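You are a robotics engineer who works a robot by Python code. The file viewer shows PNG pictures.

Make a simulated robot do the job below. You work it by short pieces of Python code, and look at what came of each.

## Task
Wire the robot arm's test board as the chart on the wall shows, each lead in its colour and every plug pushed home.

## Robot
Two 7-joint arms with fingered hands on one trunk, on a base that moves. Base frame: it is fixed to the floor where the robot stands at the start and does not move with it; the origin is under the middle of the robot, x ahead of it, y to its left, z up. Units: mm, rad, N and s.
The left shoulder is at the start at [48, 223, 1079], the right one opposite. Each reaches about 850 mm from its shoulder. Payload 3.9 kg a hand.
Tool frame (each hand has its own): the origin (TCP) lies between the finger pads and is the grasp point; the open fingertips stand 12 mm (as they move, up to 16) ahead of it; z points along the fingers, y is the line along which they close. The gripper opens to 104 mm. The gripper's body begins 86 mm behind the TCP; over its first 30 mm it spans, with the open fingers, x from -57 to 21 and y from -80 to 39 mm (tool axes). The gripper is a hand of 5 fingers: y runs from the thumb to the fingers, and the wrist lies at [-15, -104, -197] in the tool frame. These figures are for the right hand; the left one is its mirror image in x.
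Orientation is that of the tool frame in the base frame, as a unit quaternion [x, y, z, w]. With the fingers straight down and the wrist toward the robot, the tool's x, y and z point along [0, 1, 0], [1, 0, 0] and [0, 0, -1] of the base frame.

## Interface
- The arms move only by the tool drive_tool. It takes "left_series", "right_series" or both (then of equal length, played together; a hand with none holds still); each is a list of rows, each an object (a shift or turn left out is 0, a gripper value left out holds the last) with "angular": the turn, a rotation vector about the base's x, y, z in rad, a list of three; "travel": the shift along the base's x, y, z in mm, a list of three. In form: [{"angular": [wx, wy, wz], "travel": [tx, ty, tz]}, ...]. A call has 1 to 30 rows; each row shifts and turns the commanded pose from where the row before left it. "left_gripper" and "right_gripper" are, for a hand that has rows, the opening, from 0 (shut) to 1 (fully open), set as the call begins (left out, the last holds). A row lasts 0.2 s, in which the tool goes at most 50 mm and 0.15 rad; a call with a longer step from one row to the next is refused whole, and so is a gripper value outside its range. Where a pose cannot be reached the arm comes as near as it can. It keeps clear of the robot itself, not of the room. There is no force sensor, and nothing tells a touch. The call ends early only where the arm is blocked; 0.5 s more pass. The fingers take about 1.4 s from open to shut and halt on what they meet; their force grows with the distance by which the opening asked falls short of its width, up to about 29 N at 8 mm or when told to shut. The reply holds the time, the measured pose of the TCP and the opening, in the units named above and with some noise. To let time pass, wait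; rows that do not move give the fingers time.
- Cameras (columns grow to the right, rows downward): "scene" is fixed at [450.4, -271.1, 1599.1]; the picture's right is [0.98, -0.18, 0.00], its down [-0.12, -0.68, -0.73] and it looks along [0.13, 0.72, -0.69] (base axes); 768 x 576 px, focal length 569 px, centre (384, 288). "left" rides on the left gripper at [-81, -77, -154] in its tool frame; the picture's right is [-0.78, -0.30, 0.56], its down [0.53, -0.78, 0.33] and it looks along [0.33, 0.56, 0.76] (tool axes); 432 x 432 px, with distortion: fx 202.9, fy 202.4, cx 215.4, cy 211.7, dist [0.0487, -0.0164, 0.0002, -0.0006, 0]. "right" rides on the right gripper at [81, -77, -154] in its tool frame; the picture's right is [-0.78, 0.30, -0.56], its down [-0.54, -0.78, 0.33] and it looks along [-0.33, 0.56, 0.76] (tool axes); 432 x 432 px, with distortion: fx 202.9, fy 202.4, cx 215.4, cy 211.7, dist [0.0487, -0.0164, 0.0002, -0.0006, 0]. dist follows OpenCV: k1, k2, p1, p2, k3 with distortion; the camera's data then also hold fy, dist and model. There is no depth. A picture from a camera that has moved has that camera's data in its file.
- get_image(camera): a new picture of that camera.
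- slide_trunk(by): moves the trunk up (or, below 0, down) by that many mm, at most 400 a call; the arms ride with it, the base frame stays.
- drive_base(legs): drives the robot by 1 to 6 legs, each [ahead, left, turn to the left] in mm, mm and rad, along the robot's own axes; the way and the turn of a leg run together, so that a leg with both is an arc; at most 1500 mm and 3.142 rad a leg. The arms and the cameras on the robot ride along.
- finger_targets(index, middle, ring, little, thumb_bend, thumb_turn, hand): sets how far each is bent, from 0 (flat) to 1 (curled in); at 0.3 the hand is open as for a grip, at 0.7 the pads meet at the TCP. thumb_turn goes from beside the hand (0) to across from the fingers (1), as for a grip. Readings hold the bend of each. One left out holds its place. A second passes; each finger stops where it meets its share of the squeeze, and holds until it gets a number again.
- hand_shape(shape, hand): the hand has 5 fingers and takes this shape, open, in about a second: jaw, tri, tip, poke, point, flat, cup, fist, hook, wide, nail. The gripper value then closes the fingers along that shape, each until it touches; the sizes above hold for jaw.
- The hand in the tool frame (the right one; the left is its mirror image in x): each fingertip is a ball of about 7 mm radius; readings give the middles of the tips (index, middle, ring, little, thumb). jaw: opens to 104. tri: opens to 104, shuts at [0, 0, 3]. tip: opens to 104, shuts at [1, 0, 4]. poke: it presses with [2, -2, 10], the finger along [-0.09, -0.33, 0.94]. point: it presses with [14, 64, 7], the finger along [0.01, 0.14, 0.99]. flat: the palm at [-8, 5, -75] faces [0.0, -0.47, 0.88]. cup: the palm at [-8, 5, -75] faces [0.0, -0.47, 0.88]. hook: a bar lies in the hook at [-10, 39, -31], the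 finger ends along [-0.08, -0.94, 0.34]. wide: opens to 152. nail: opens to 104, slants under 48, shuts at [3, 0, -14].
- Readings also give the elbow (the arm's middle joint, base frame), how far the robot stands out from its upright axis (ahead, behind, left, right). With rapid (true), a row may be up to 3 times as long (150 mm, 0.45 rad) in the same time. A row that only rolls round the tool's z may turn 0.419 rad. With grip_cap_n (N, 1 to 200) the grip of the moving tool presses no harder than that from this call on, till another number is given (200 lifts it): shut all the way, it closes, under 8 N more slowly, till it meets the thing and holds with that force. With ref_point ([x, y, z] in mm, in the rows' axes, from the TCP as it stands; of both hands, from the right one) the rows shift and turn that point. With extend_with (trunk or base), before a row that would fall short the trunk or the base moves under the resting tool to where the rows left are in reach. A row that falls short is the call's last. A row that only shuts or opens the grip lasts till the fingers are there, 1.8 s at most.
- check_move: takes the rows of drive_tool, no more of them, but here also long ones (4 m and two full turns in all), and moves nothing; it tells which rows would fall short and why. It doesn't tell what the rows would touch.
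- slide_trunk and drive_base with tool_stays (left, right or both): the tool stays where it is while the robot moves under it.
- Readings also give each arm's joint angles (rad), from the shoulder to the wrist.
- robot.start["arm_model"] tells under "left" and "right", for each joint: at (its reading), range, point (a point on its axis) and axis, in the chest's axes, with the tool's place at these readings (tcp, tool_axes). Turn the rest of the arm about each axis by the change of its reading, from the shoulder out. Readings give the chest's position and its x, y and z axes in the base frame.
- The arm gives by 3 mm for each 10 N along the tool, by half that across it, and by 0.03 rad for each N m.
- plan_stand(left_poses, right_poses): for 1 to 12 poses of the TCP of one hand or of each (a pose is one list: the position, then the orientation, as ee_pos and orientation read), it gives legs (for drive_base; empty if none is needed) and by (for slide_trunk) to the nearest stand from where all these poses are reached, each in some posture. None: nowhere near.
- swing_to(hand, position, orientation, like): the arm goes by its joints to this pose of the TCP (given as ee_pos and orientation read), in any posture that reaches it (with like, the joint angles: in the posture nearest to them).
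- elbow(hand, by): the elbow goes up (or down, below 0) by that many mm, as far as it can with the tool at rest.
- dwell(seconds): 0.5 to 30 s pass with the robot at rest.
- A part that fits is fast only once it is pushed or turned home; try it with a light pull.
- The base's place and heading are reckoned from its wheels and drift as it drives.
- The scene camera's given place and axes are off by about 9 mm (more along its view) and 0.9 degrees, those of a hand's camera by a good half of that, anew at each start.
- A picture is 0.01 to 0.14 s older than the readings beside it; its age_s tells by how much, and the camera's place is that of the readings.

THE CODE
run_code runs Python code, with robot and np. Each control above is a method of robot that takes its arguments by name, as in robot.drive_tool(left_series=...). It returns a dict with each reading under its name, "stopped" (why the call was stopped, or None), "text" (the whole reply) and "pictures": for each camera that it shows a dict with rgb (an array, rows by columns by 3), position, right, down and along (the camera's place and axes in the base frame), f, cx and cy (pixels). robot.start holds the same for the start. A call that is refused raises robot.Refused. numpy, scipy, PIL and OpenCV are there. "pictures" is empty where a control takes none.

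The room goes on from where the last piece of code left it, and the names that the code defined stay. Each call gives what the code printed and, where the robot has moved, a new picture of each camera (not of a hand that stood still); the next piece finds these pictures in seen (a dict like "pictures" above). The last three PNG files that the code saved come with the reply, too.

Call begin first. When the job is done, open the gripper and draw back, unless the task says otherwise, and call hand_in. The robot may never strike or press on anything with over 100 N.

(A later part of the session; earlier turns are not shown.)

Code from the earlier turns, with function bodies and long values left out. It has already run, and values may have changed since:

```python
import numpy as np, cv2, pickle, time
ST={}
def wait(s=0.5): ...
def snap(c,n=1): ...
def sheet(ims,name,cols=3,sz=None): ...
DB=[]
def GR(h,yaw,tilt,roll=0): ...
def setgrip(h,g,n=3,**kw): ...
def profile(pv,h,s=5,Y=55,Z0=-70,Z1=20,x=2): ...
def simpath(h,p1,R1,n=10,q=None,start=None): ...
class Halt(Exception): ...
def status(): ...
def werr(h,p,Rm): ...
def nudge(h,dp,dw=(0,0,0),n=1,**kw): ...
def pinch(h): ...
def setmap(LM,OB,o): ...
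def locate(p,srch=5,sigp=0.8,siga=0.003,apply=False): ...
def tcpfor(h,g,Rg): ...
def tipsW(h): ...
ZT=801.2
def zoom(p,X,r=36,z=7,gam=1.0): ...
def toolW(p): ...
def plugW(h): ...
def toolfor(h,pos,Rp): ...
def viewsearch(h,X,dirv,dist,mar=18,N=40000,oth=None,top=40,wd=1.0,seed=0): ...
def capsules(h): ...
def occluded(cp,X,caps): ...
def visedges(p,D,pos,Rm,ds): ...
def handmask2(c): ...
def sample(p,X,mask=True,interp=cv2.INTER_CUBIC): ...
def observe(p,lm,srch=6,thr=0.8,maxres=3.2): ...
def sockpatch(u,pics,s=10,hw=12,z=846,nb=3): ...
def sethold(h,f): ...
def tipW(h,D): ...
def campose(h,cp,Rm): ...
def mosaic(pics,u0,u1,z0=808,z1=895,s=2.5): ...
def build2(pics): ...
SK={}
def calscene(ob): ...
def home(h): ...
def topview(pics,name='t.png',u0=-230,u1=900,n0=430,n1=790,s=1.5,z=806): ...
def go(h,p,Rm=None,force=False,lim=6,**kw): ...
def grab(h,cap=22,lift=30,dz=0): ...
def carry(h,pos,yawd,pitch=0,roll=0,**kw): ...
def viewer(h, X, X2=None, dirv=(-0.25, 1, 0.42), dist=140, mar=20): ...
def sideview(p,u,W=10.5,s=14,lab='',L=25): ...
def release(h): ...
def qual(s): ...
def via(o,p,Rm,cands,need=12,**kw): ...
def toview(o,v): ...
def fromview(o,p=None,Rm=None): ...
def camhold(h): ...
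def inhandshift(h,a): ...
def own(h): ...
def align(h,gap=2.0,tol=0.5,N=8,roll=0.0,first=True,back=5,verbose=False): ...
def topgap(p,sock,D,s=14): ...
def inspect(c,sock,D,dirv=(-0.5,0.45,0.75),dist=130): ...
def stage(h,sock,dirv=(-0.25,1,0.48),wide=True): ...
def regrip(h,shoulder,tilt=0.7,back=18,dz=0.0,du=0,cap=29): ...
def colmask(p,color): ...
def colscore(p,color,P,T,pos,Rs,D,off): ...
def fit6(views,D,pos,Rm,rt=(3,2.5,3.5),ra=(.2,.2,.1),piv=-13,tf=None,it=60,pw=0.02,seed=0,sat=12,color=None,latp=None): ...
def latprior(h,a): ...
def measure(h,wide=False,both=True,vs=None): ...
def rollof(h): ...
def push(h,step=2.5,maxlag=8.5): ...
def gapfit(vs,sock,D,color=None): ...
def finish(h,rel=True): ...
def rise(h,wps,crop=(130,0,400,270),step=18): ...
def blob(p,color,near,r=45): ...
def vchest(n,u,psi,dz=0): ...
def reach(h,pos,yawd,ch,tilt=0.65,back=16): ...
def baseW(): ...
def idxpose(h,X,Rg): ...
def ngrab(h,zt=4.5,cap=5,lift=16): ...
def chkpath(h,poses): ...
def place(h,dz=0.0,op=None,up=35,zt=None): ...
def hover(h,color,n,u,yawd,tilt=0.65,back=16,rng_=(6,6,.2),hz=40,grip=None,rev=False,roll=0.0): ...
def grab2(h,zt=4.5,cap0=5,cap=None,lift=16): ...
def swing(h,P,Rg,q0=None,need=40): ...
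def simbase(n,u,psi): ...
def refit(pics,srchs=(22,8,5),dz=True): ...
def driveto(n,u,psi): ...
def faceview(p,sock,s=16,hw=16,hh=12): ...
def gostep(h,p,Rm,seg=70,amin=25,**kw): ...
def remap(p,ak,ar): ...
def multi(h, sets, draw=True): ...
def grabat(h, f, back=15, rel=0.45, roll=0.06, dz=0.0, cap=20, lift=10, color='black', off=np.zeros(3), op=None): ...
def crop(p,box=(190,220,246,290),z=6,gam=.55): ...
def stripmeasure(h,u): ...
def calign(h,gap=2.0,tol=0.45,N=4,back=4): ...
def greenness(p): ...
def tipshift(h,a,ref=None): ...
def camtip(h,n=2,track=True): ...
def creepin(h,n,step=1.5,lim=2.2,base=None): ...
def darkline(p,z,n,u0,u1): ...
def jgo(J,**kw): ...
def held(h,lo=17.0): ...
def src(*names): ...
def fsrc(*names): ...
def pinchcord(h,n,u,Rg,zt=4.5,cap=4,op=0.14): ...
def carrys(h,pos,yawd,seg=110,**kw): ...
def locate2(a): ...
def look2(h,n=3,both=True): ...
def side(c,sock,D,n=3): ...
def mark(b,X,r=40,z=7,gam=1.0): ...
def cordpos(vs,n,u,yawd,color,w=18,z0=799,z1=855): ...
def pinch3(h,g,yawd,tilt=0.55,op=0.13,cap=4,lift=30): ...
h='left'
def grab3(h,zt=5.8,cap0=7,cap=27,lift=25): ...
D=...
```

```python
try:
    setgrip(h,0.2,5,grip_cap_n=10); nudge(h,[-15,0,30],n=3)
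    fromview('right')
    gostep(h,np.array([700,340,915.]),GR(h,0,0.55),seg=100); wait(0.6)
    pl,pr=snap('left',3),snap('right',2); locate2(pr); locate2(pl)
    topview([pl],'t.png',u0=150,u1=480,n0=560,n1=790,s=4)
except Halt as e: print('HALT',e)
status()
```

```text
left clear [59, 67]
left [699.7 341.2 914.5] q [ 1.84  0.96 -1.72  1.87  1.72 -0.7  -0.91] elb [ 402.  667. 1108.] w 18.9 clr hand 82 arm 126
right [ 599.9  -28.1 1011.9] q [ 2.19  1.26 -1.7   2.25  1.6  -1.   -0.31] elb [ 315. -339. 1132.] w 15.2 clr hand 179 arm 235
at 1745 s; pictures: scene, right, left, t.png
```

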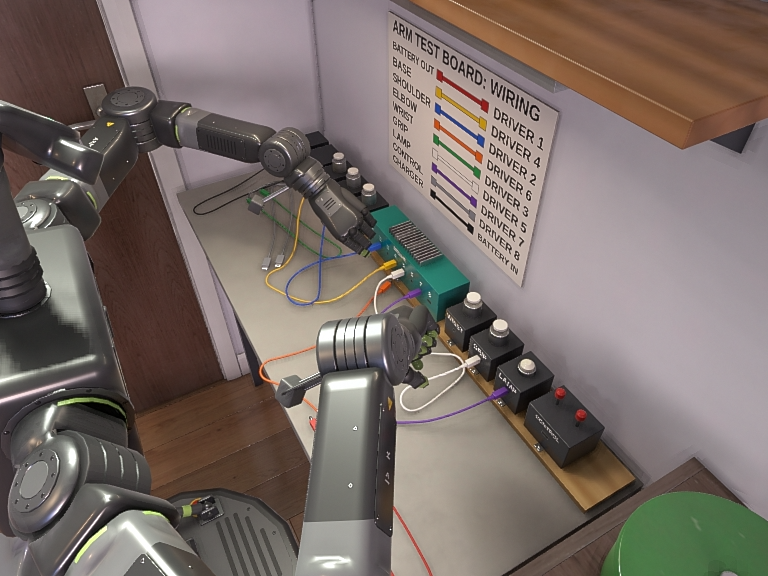

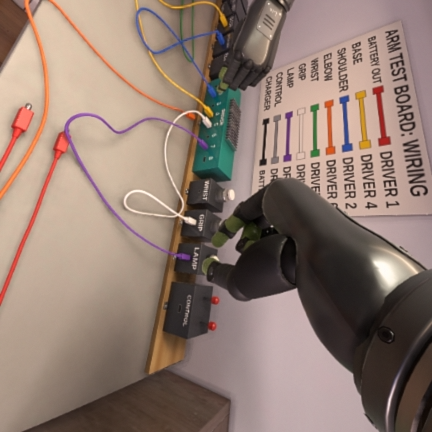

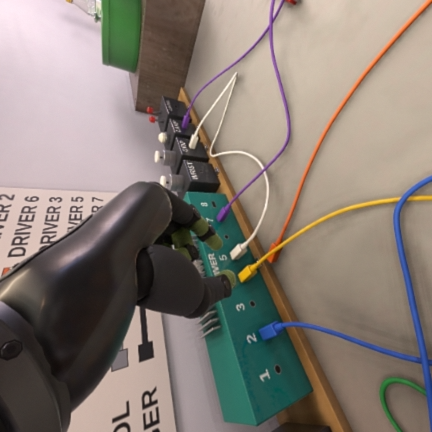

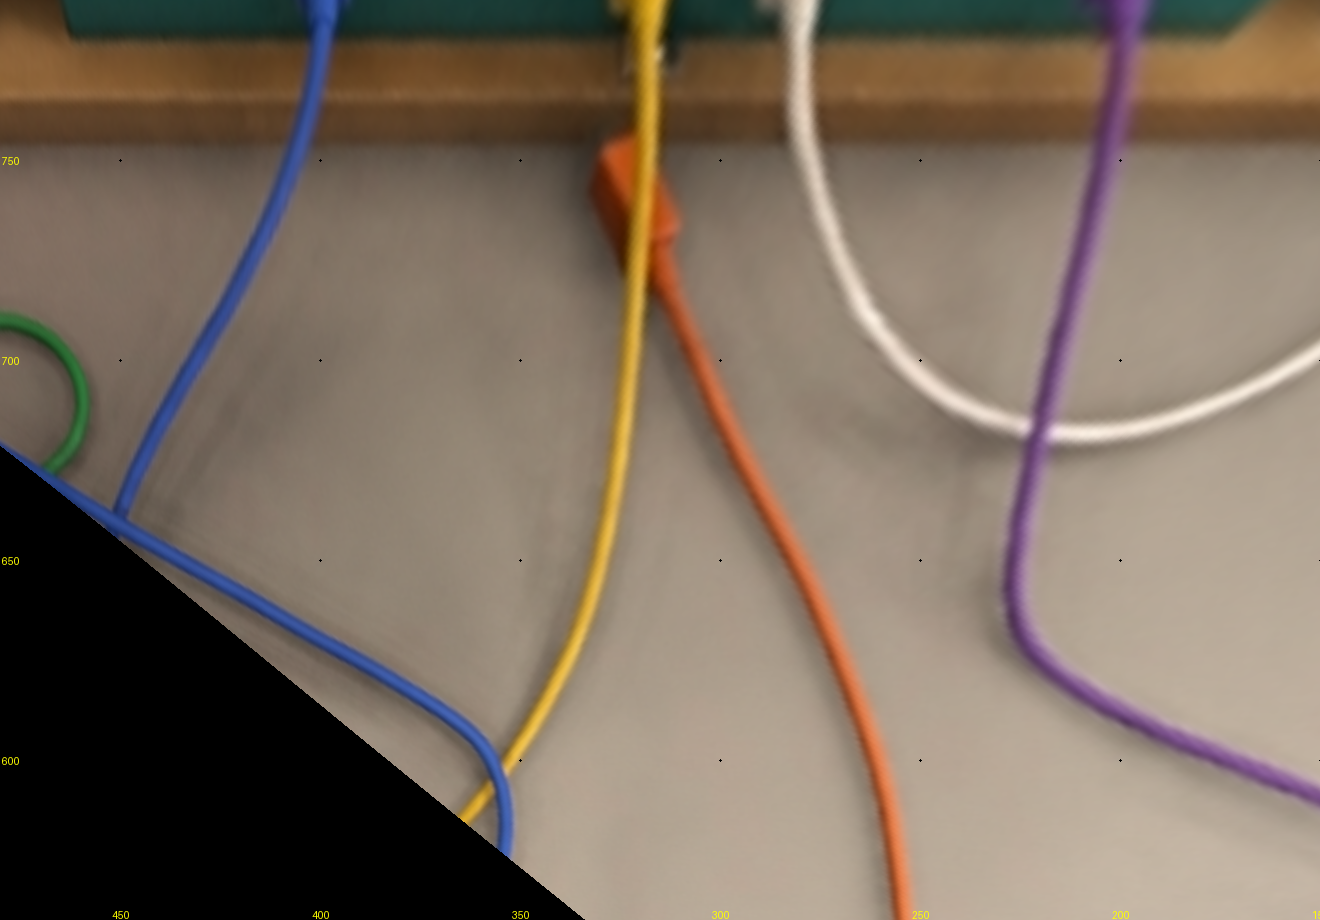

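```python
sc=snap('scene',2)
topview([pr,sc],'t.png',u0=-130,u1=480,n0=430,n1=790,s=2.6,z=803)
```

```text
at 1745 s; pictures: t.png
```

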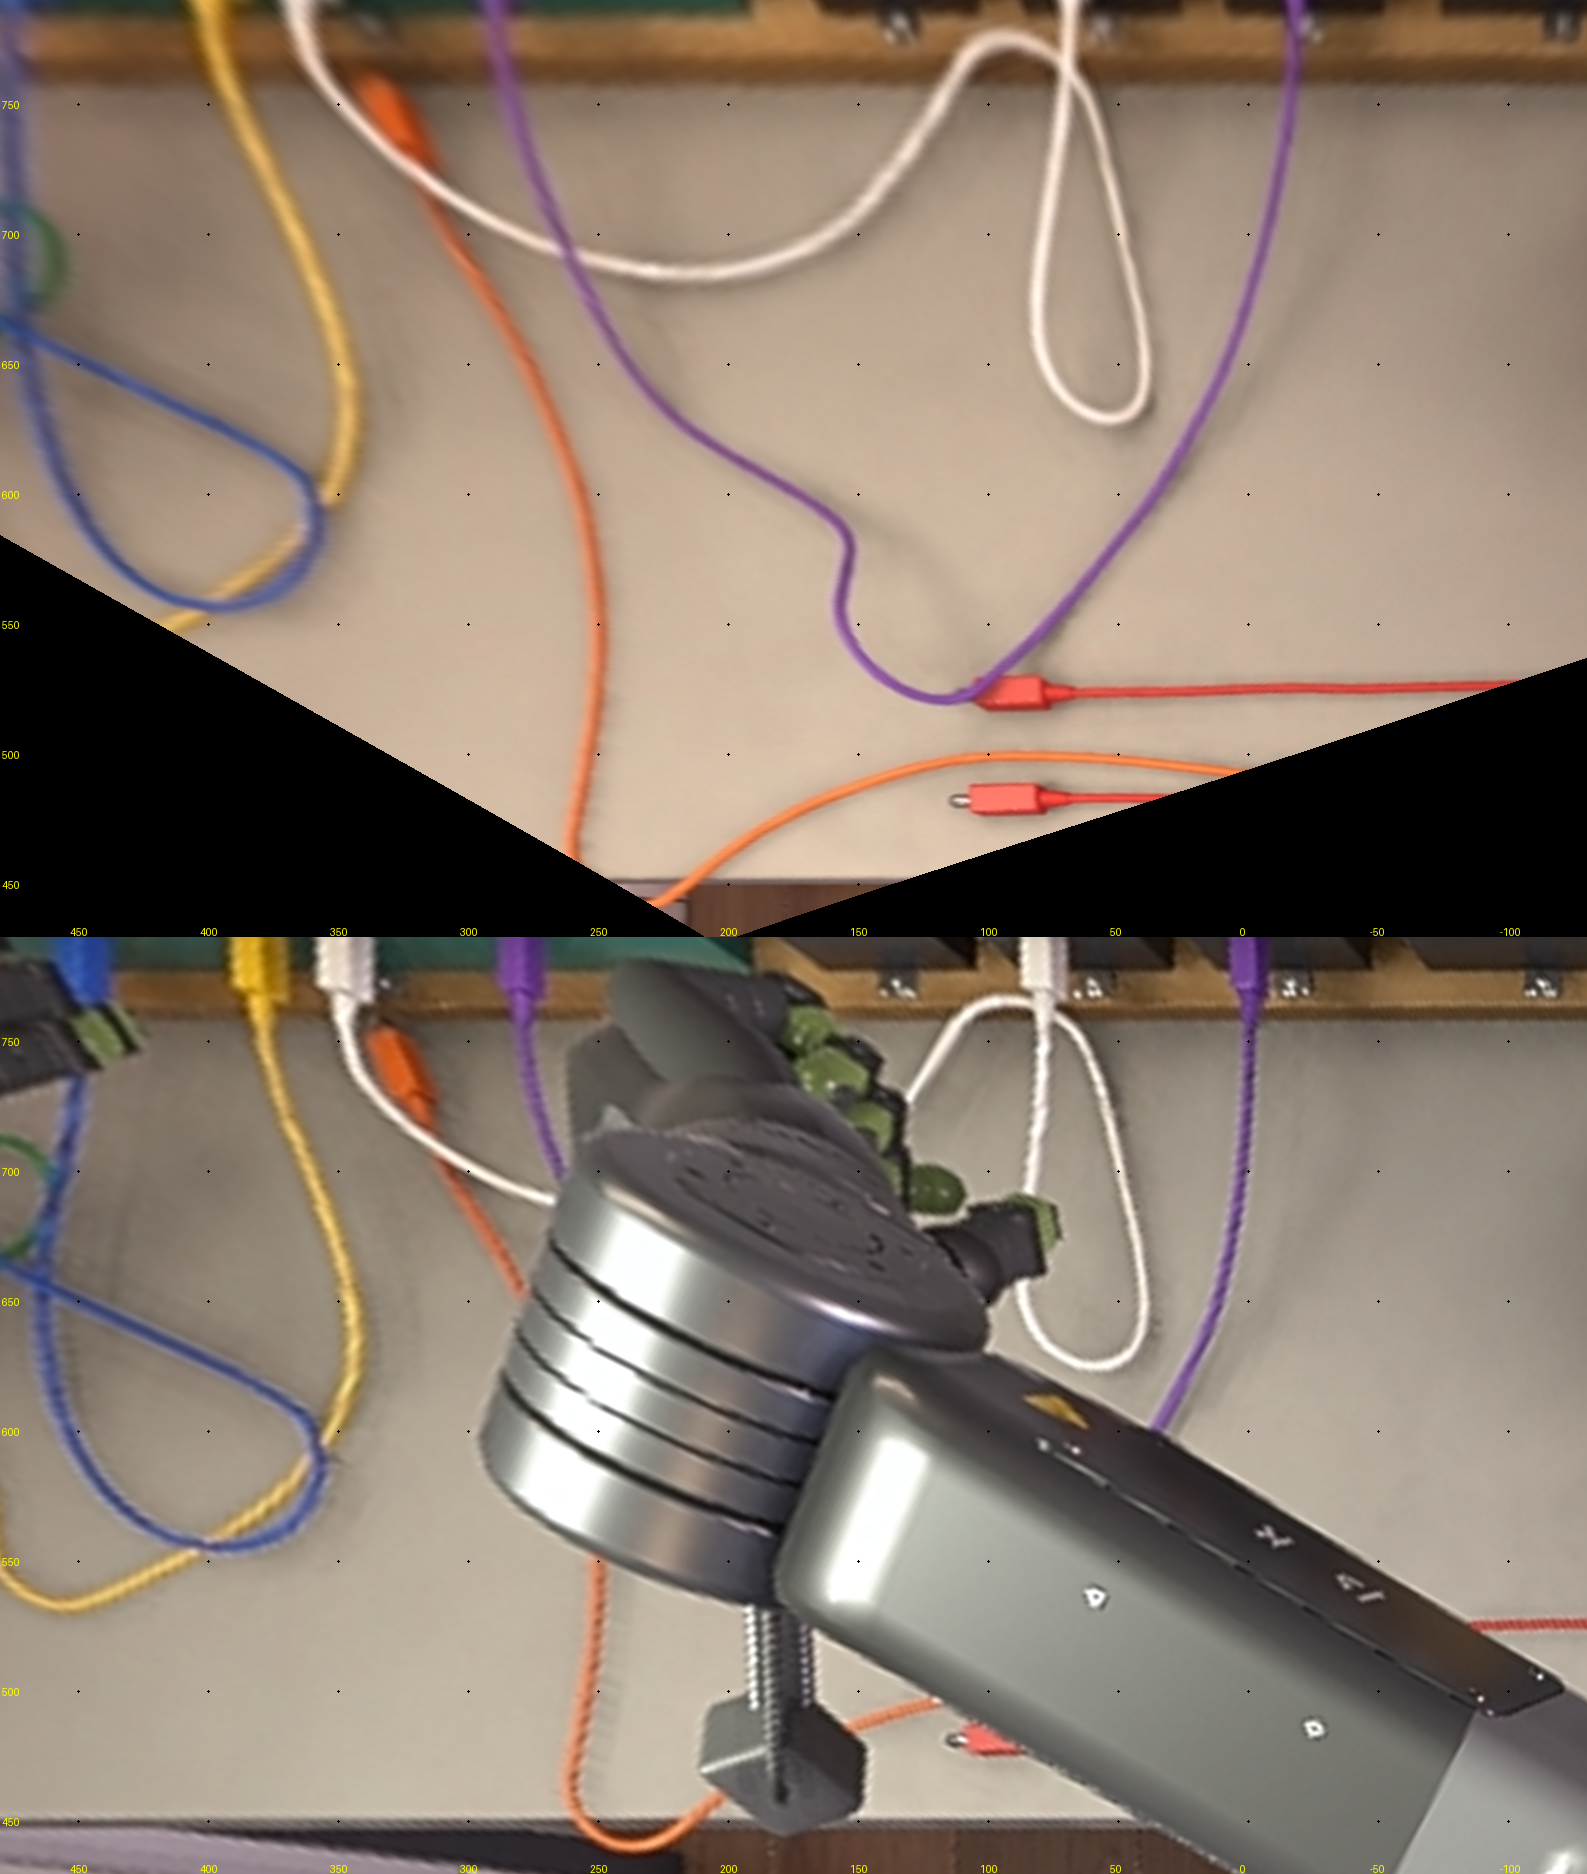

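```python
try:
    gostep('left',np.array([590,330,940.]),GR('left',0,0.45),seg=100); wait(0.6)
    pl=snap('left',3); print(locate2(pl))
    for n_,u_,y_ in [(470,258,0),(490,255,0),(510,252,0),(530,250,0),(560,250,0),(600,258,15),(640,275,22)]:
        print(cordpos([pl,pr],n_,u_,y_,'orange',z1=830))
except Halt as e: print('HALT',e)
status()
```

```text
left clear [111, 103]
{'n': 7, 'e0': 1.82, 'e1': 0.07, 'dp': array([-0.912, -0.831,  0.106]), 'dw': array([-0.401, -0.45 , -3.507])}
(array([470. , 261. , 801.6]), array([0. , 0.5, 0.7]), 0.95)
(array([490. , 256.9, 801.6]), array([0. , 0.6, 0.8]), 0.86)
(array([510. , 253.5, 801.7]), array([0. , 0.6, 0.7]), 0.91)
(array([530. , 251.3, 802. ]), array([0. , 0.6, 0.8]), 0.92)
(array([560. , 251.3, 801.7]), array([0. , 0.6, 0.8]), 0.95)
(array([600. , 258. , 801.8]), array([0.2, 0.6, 0.8]), 0.91)
(array([640.6, 273.5, 801.9]), array([0.2, 0.6, 0.9]), 0.86)
left [589.6 330.1 939.2] q [ 1.93  1.11 -1.69  2.21  1.66 -0.81 -0.62] elb [ 359.  696. 1120.] w 18.9 clr hand 142 arm 103
right [ 599.6  -28.1 1012.2] q [ 2.18  1.26 -1.7   2.25  1.59 -0.99 -0.31] elb [ 312. -341. 1138.] w 15.2 clr hand 179 arm 235
at 1748 s; pictures: scene, left
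```

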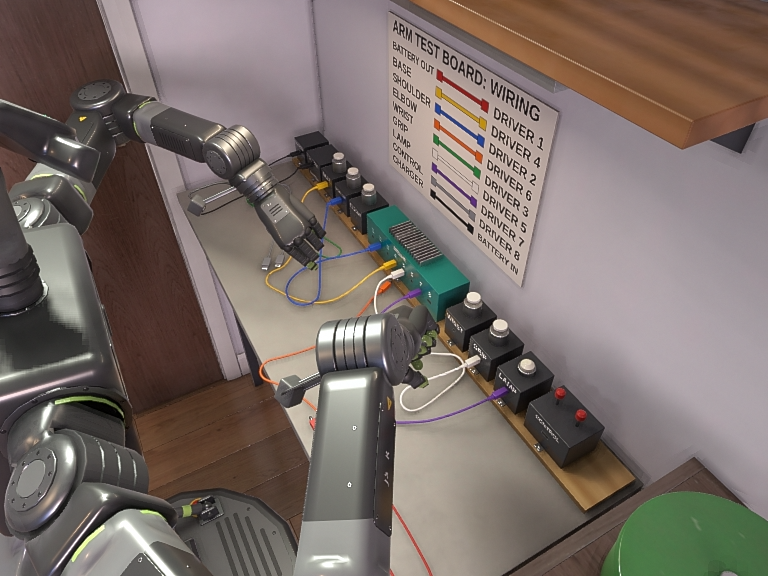

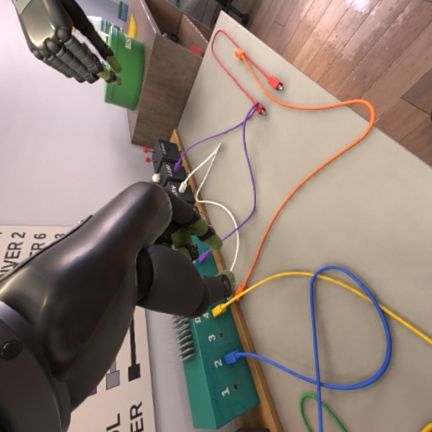

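```python
h='left'
def dragcord(h,n,u,yawd,n1,u1,yawd1=None,tilt=0.55):
    rl=0.04 if h=='right' else -0.04; Rg=GR(h,np.radians(yawd),tilt,rl); setgrip(h,0.14,2)
    gostep(h,tcpfor(h,[n,u,ZT+45],Rg),Rg,seg=100); pinchcord(h,n,u,Rg)
    nudge(h,[0,0,2.2]); t=tipsW(h).mean(0); L=np.hypot(n1-t[0],u1-t[1]); k=max(2,int(L/8))
    nudge(h,[n1-t[0],u1-t[1],0],dw=(0,0,0 if yawd1 is None else np.radians(yawd1-yawd)),n=k); print(tipsW(h).round(1).tolist())
    setgrip(h,0.12,5); nudge(h,[0,0,40],n=4)
try:
    Rg=GR(h,np.radians(-8),0.55,-0.04); print(chkpath(h,[(tcpfor(h,[510,253.5,ZT+7],Rg),Rg),(tcpfor(h,[515,325,ZT+7],Rg),Rg)]))
    dragcord(h,510,253.5,-8,520,325,-15)
    gostep('left',np.array([590,330,940.]),GR('left',0,0.45),seg=100); wait(0.6)
    pl=snap('left',3); print(locate2(pl)); topview([pl],'t.png',u0=-130,u1=480,n0=430,n1=790,s=2.6,z=803)
except Halt as e: print('HALT',e)
status()
```

```text
every row is in reach
left clear [83, 38]
[[810.3, 810.7], [808.4, 808.8], [808.5, 809.9], [808.3, 809.8]] closed 0.0 [[509.1, 246.5, 807.0], [510.0, 256.7, 809.7]] [-1.2, 6.2, 5.0] [0.0, -3.9, 2.0]
[[519.9, 321.9, 806.8], [521.6, 329.5, 809.0]]
left clear [86, 114]
{'n': 7, 'e0': 0.27, 'e1': 0.05, 'dp': array([-0.746,  0.195,  0.15 ]), 'dw': array([ 0.326, -0.281, -1.343])}
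left [590.7 328.7 938.7] q [ 2.1   1.09 -1.87  2.22  1.7  -0.74 -0.62] elb [ 356.  692. 1141.] w 12.8 clr hand 142 arm 114
right [ 599.6  -28.2 1011.7] q [ 2.19  1.26 -1.69  2.25  1.6  -1.   -0.31] elb [ 313. -344. 1134.] w 15.2 clr hand 178 arm 234
at 1768 s; pictures: scene, left, t.png
```

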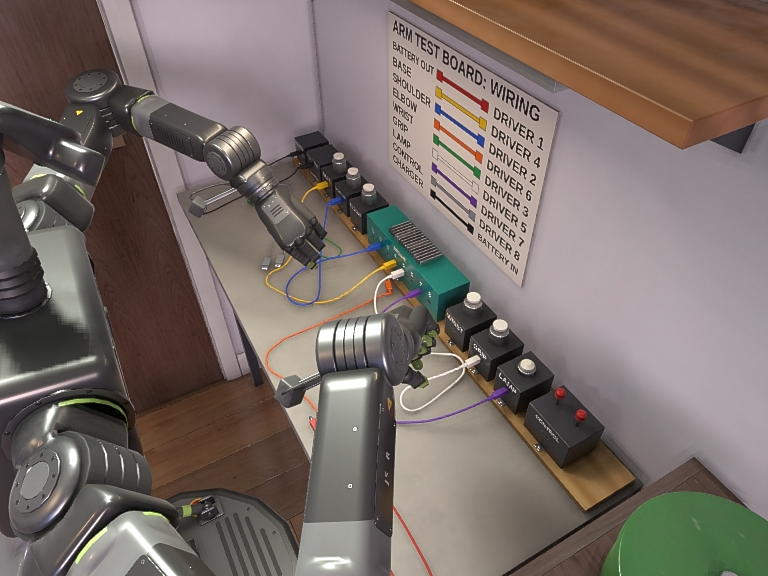

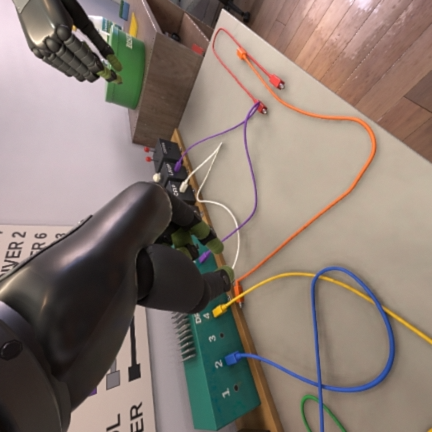

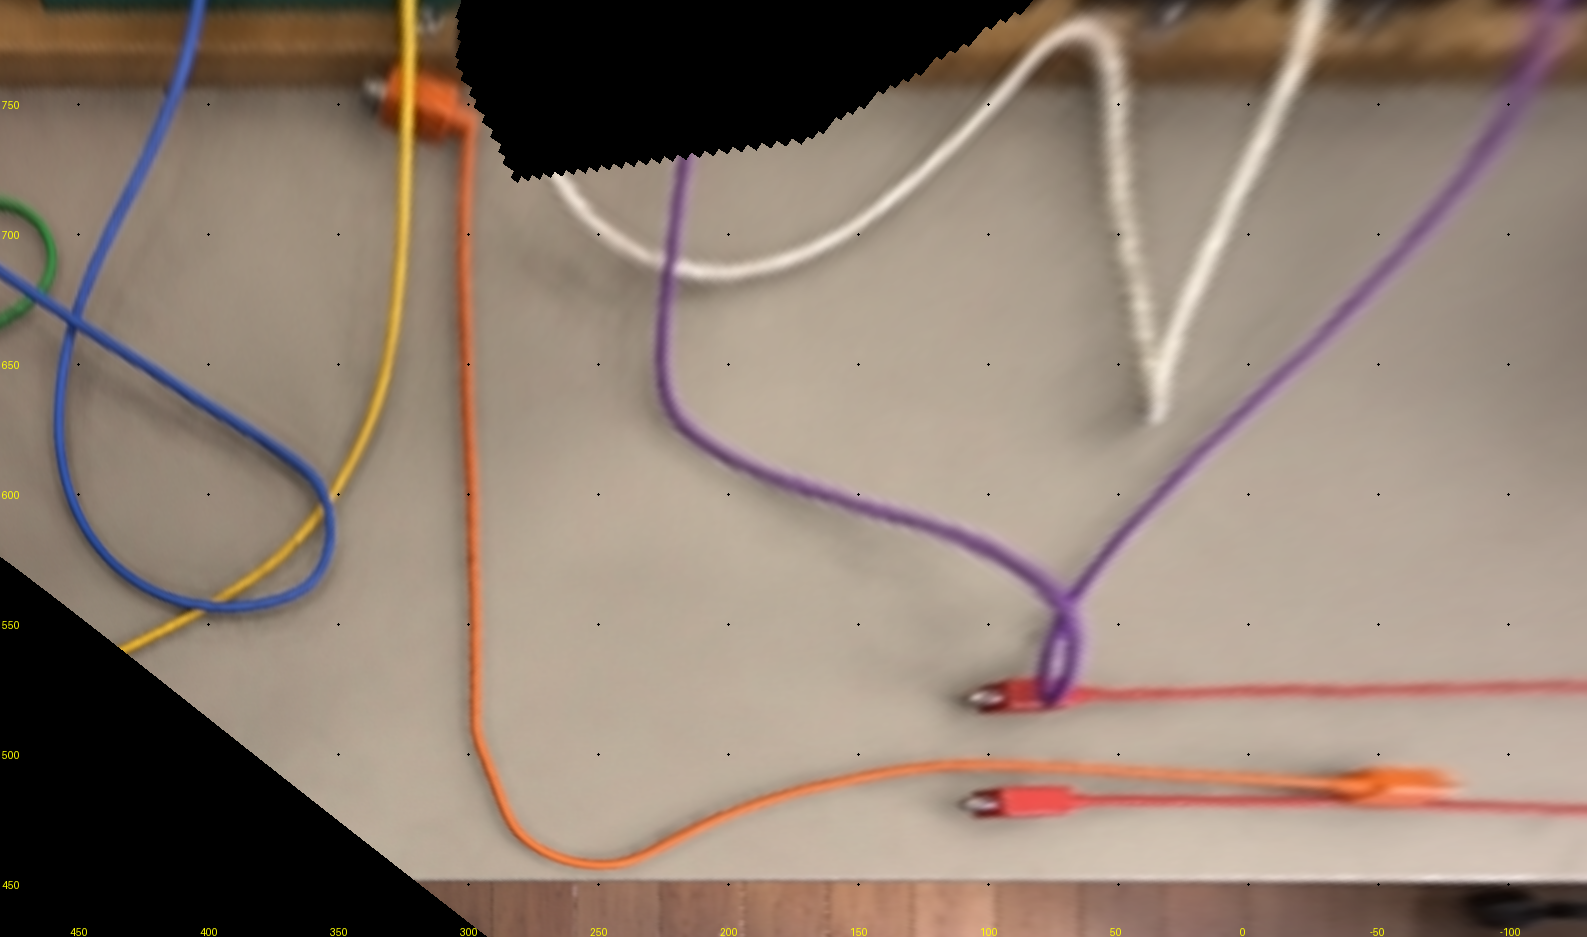

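```python
try:
    dragcord(h,640,300.5,0,525,290,3)
    gostep('left',np.array([590,330,940.]),GR('left',0,0.45),seg=100); wait(0.6)
    pl=snap('left',3); print(locate2(pl)); topview([pl],'t.png',u0=-130,u1=480,n0=400,n1=790,s=2.6,z=805)
except Halt as e: print('HALT',e)
status()
```

```text
left clear [84, 42]
[[812.0, 811.7], [809.9, 809.5], [809.1, 808.7], [809.6, 810.9]] closed 0.2 [[640.2, 294.1, 809.6], [640.9, 302.4, 810.2]] [-0.6, 4.3, 3.7] [0.5, -4.0, 3.3]
[[522.5, 288.2, 810.8], [524.7, 296.3, 812.0]]
left clear [81, 104]
{'n': 6, 'e0': 0.97, 'e1': 0.05, 'dp': array([-0.732, -0.391, -0.033]), 'dw': array([ 0.734,  0.074, -2.027])}
left [590.2 331.2 938.6] q [ 1.99  1.11 -1.73  2.22  1.68 -0.8  -0.6 ] elb [ 362.  693. 1119.] w 12.7 clr hand 141 arm 104
right [ 597.4  -29.  1011.1] q [ 2.2   1.26 -1.69  2.25  1.61 -1.   -0.31] elb [ 313. -341. 1133.] w 15.2 clr hand 179 arm 235
at 1787 s; pictures: scene, t.png
```

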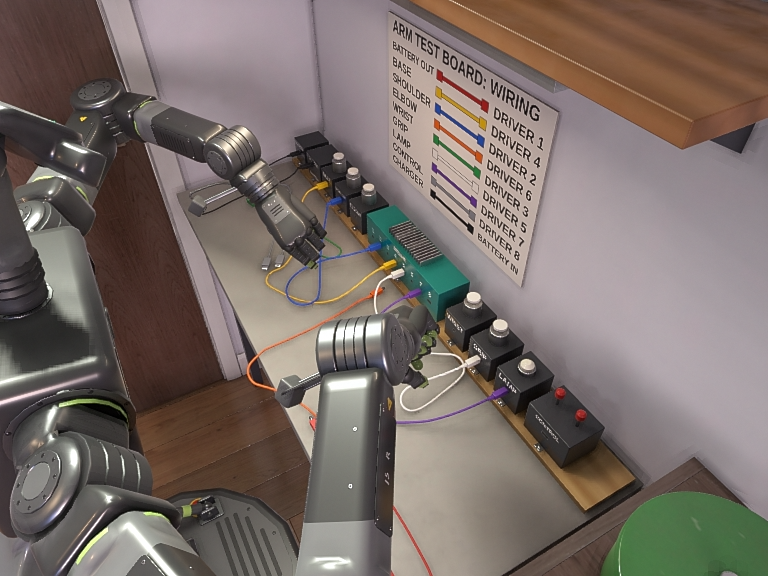

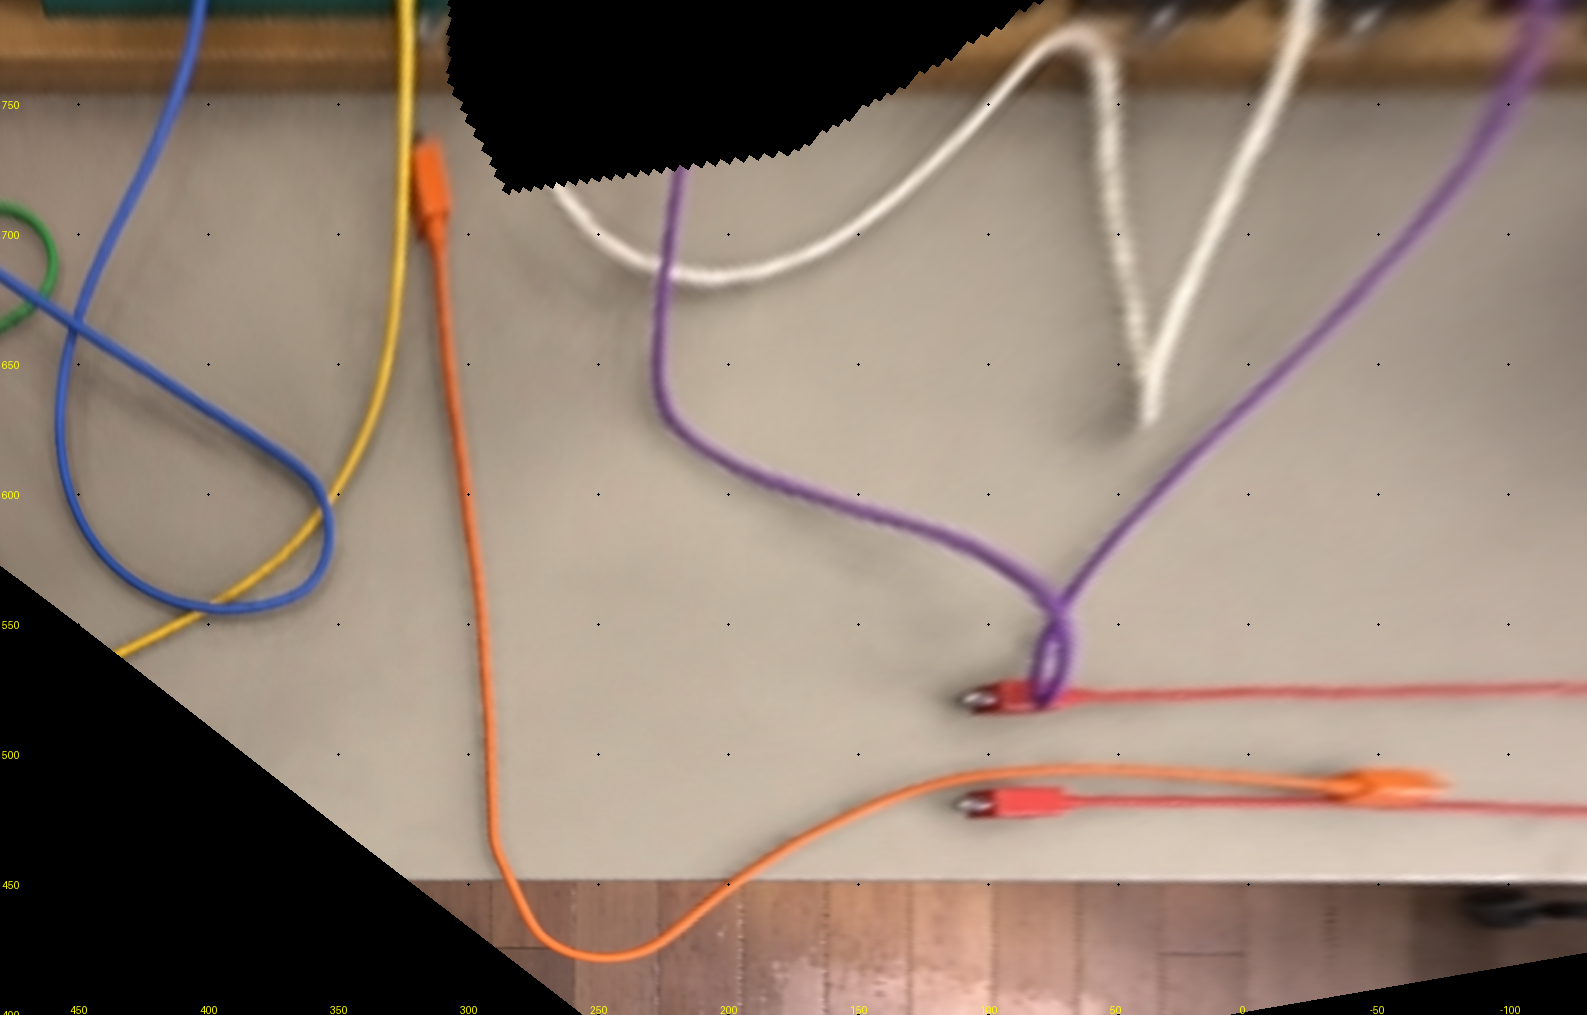

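```python
pr=snap('right',3); locate2(pr)
sc=snap('scene',3)
gostep('left',np.array([540,300,920.]),GR('left',np.radians(-25),0.4),seg=100); wait(0.6)
pl2=snap('left',3); print(locate2(pl2))
for n_,u_,y_ in [(438,276,25),(422,247,-90),(435,220,-52)]:
    X=cordpos([pl,pl2,sc],n_,u_,y_,'orange',z0=770,z1=815); print(X)
    for hh in ('left',):
        for tl in (0.2,0.5):
            Rg=GR(hh,np.radians(y_),tl); P=tcpfor(hh,X[0],Rg); s=simpath(hh,P,Rg)
            print('  ',hh,tl,{k:v for k,v in s.items() if k!='q'},s['q'].round(2),chkpath(hh,[(P+[0,0,50],Rg),(P,Rg)])[:160])
status()
```

```text
left clear [106, 108]
{'n': 6, 'e0': 1.37, 'e1': 0.13, 'dp': array([-0.385, -0.468, -0.294]), 'dw': array([-0.523,  1.071, -1.491])}
(array([438.1, 275.9, 800.2]), array([0.6, 1.2, 2.7]), 0.74)
   left 0.2 {'hand': -2, 'tips': -17, 'arm': 103, 'pair': 229, 'err': 0.186} [ 1.64  0.9  -1.87  2.49  0.86 -0.91  0.58] left hand would fall short: row 1, 2 (row 1: joint 4 at its end (1 is at the shoulder); short by 55.0 mm and 0.401 rad; the last pose is in reach with the trunk
   left 0.5 {'hand': -19, 'tips': -24, 'arm': 101, 'pair': 230, 'err': 0.328} [ 1.98  0.36 -2.25  2.49  0.58 -1.14  1.17] left hand would fall short: row 1, 2 (row 1: joint 4 at its end (1 is at the shoulder); short by 75.0 mm and 0.524 rad; the last pose is in reach with the trunk
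(array([422.4, 247. , 780. ]), array([1.2, 0. , 6.3]), 0.66)
   left 0.2 {'hand': -2, 'tips': 0, 'arm': 111, 'pair': 196, 'err': 0.0} [ 1.64  0.55 -1.83  2.05  2.08 -1.26 -1.88] every row is in reach
   left 0.5 {'hand': -4, 'tips': 0, 'arm': 106, 'pair': 232, 'err': 0.0} [ 1.53  0.75 -1.77  2.09  2.11 -1.16 -2.19] every row is in reach
(array([431.4, 217.2, 798.4]), array([1.2, 0.9, 2.8]), 0.59)
   left 0.2 {'hand': 16, 'tips': 4, 'arm': 111, 'pair': 221, 'err': 0.0} [ 1.7   0.66 -1.85  2.2   1.93 -0.86 -1.25] every row is in reach
   left 0.5 {'hand': 14, 'tips': 5, 'arm': 107, 'pair': 227, 'err': 0.0} [ 1.62  0.84 -1.87  2.35  1.72 -0.64 -1.37] every row is in reach
left [538.8 299.9 919.7] q [ 1.92  1.05 -1.71  2.2   2.02 -0.88 -1.13] elb [ 377.  685. 1114.] w 12.7 clr hand 121 arm 109
right [ 597.3  -29.1 1011.1] q [ 2.2   1.26 -1.7   2.25  1.61 -1.   -0.31] elb [ 313. -341. 1133.] w 15.2 clr hand 179 arm 234
at 1790 s; pictures: scene, left
```

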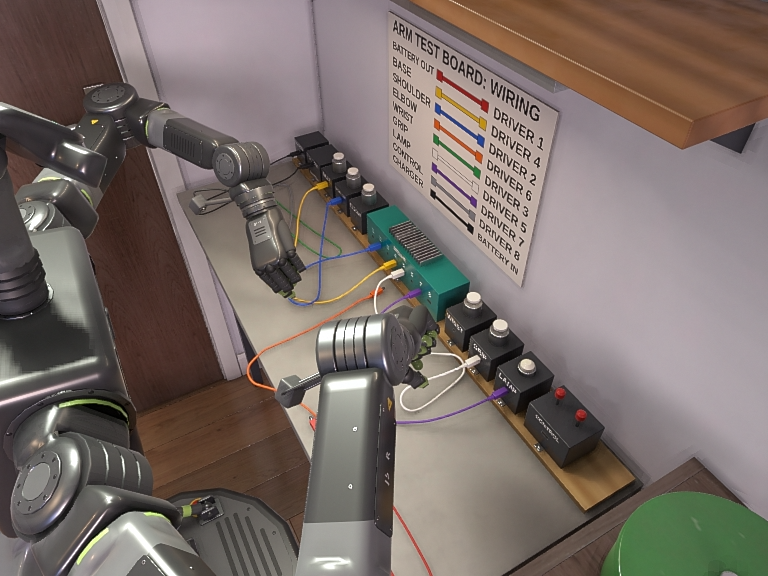

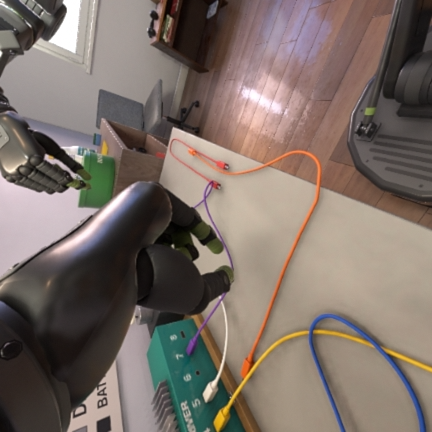

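```python
try:
    Rg=GR(h,np.radians(-68),0.35,-0.03); setgrip(h,0.13,2)
    gostep(h,tcpfor(h,np.array([426,230,850.]),Rg),Rg,seg=80); wait(0.6)
    pl3=snap('left',3); print(locate2(pl3))
    for n_,u_,y_ in [(431,217,-52),(426,229,-68),(422,240,-85)]:
        print(cordpos([pl,pl2,pl3,sc],n_,u_,y_,'orange',z0=770,z1=815),cordpos([pl3,sc],n_,u_,y_,'orange',z0=770,z1=815),cordpos([pl3,pl],n_,u_,y_,'orange',z0=770,z1=815))
except Halt as e: print('HALT',e)
status()
```

```text
left clear [92, 77, 59, 48]
None
(array([431.5, 217.4, 798.7]), array([1.3, 1. , 2.8]), 0.54) (array([431.9, 217.7, 799.4]), array([1.5, 1.2, 3. ]), 0.64) (array([429.2, 215.6, 792.7]), array([ 4.7,  3.7, 11.6]), 0.95)
(array([423.9, 228.2, 795.6]), array([1. , 0.4, 2.9]), 0.54) (array([424.3, 228.3, 794.5]), array([0.9, 0.4, 3. ]), 0.73) (array([422.7, 227.7, 788.5]), array([ 3.4,  1.4, 12.7]), 0.89)
(array([421.1, 239.9, 789.7]), array([0.4, 0. , 3. ]), 0.4) (array([422.2, 240. , 785.6]), array([0.5, 0. , 1.6]), 0.63) (array([421.7, 240. , 788.3]), array([ 1.3,  0.1, 11.1]), 0.87)
left [426.3 230.8 853.5] q [ 1.71  0.75 -1.7   2.22  2.15 -1.03 -1.62] elb [ 455.  619. 1072.] w 12.7 clr hand 66 arm 177
right [ 597.5  -29.5 1011. ] q [ 2.21  1.26 -1.69  2.25  1.61 -1.01 -0.31] elb [ 313. -340. 1132.] w 15.2 clr hand 179 arm 234
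at 1794 s; pictures: scene, left
```

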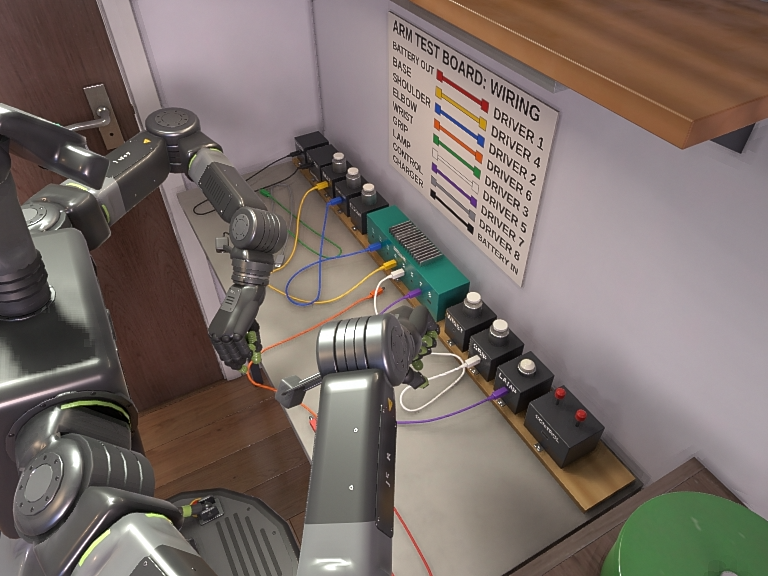

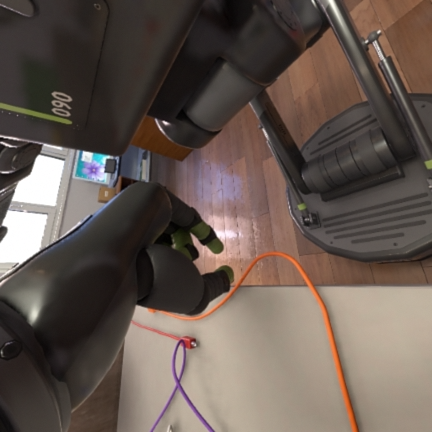

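```python
try:
    Rg=pinch3(h,(424,228.2,793.0),-68,tilt=0.35,op=0.10,cap=5,lift=40)
except Halt as e: print('HALT',e)
status()
```

```text
left clear [38]
[[411.8, 223.6, 793.2], [434.6, 233.4, 794.4]]
0.3 [[421.8, 229.3, 793.7], [430.6, 230.5, 794.0]]
left [424.  227.4 836.4] q [ 1.67  0.74 -1.74  2.22  2.1  -1.   -1.63] elb [ 460.  618. 1070.] w 0.3 clr hand 49 arm 181
right [ 597.5  -29.5 1011. ] q [ 2.2   1.26 -1.7   2.25  1.61 -1.   -0.31] elb [ 313. -341. 1134.] w 15.2 clr hand 179 arm 233
at 1802 s; pictures: scene, left, a.png
```

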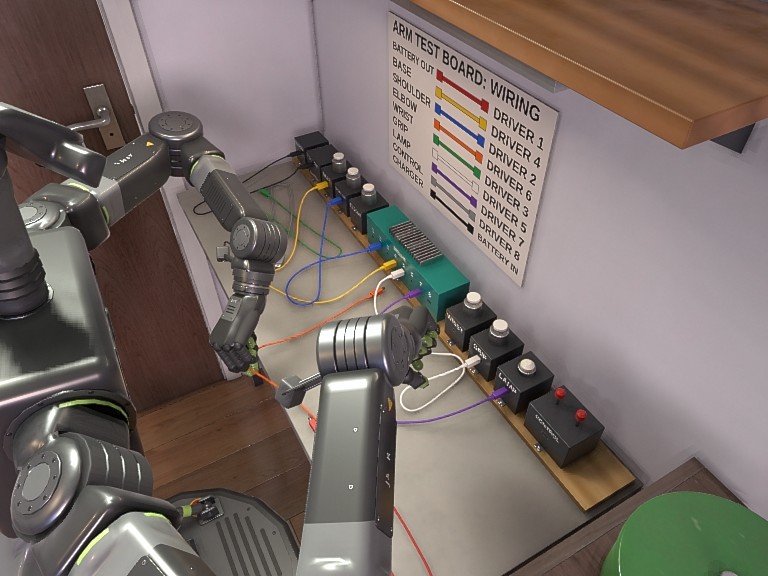

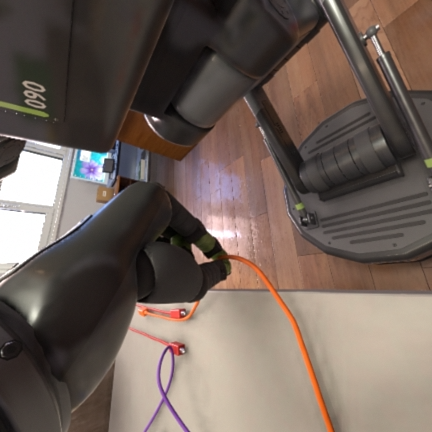

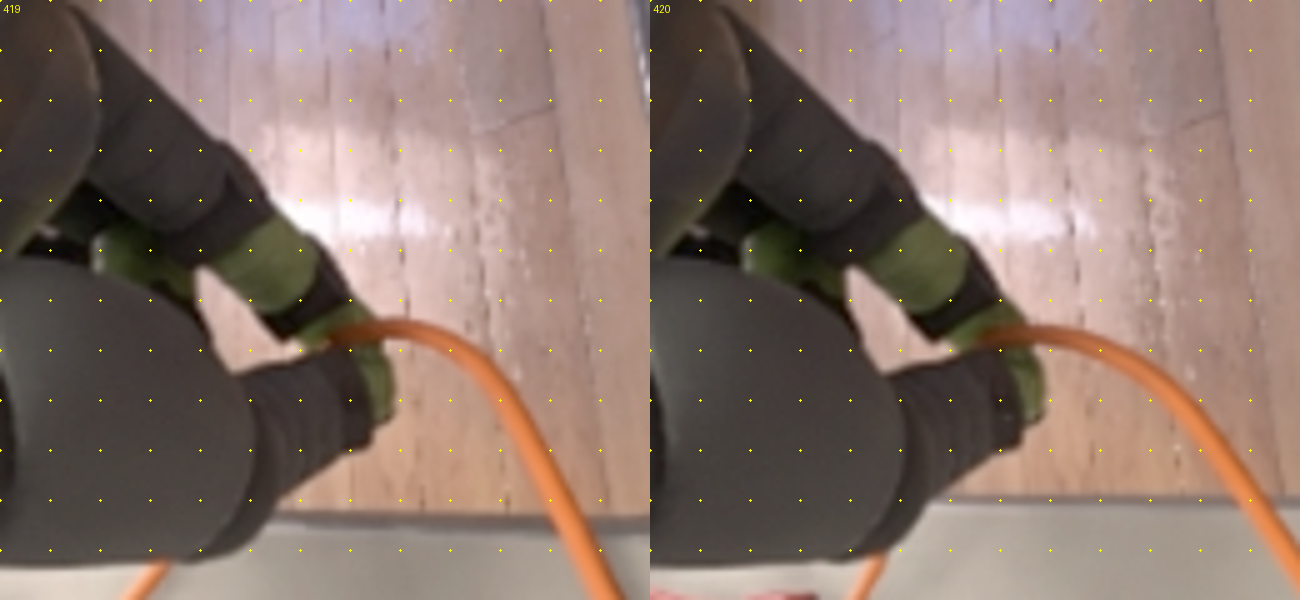

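```python
try:
    gostep('right',np.array([620,-60,1000.]),GR('right',np.radians(10),0.5),seg=120)
    go(h,tcpfor(h,np.array([500,235,880.]),Rg),Rg,step=12)
    go(h,tcpfor(h,np.array([500,240,1000.]),Rg),Rg,step=10); wait(0.6)
    pr=snap('right',2); locate2(pr); pl=snap('left',2); locate2(pl)
    topview([pr,pl],'t.png',u0=-130,u1=480,n0=430,n1=790,s=2.4,z=805)
except Halt as e: print('HALT',e)
status()
```

```text
right clear [165, 152, 138]
left [ 498.5  240.  1002.1] q [ 1.95  0.7  -1.5   1.9   2.49 -1.39 -1.66] elb [ 459.  603. 1137.] w 0.3 clr hand 117 arm 159
right [620.6 -59.5 998.1] q [ 2.05  1.28 -1.63  1.94  2.15 -1.09 -1.29] elb [ 316. -345. 1112.] w 15.2 clr hand 139 arm 172
at 1811 s; pictures: scene, right, left, t.png
```

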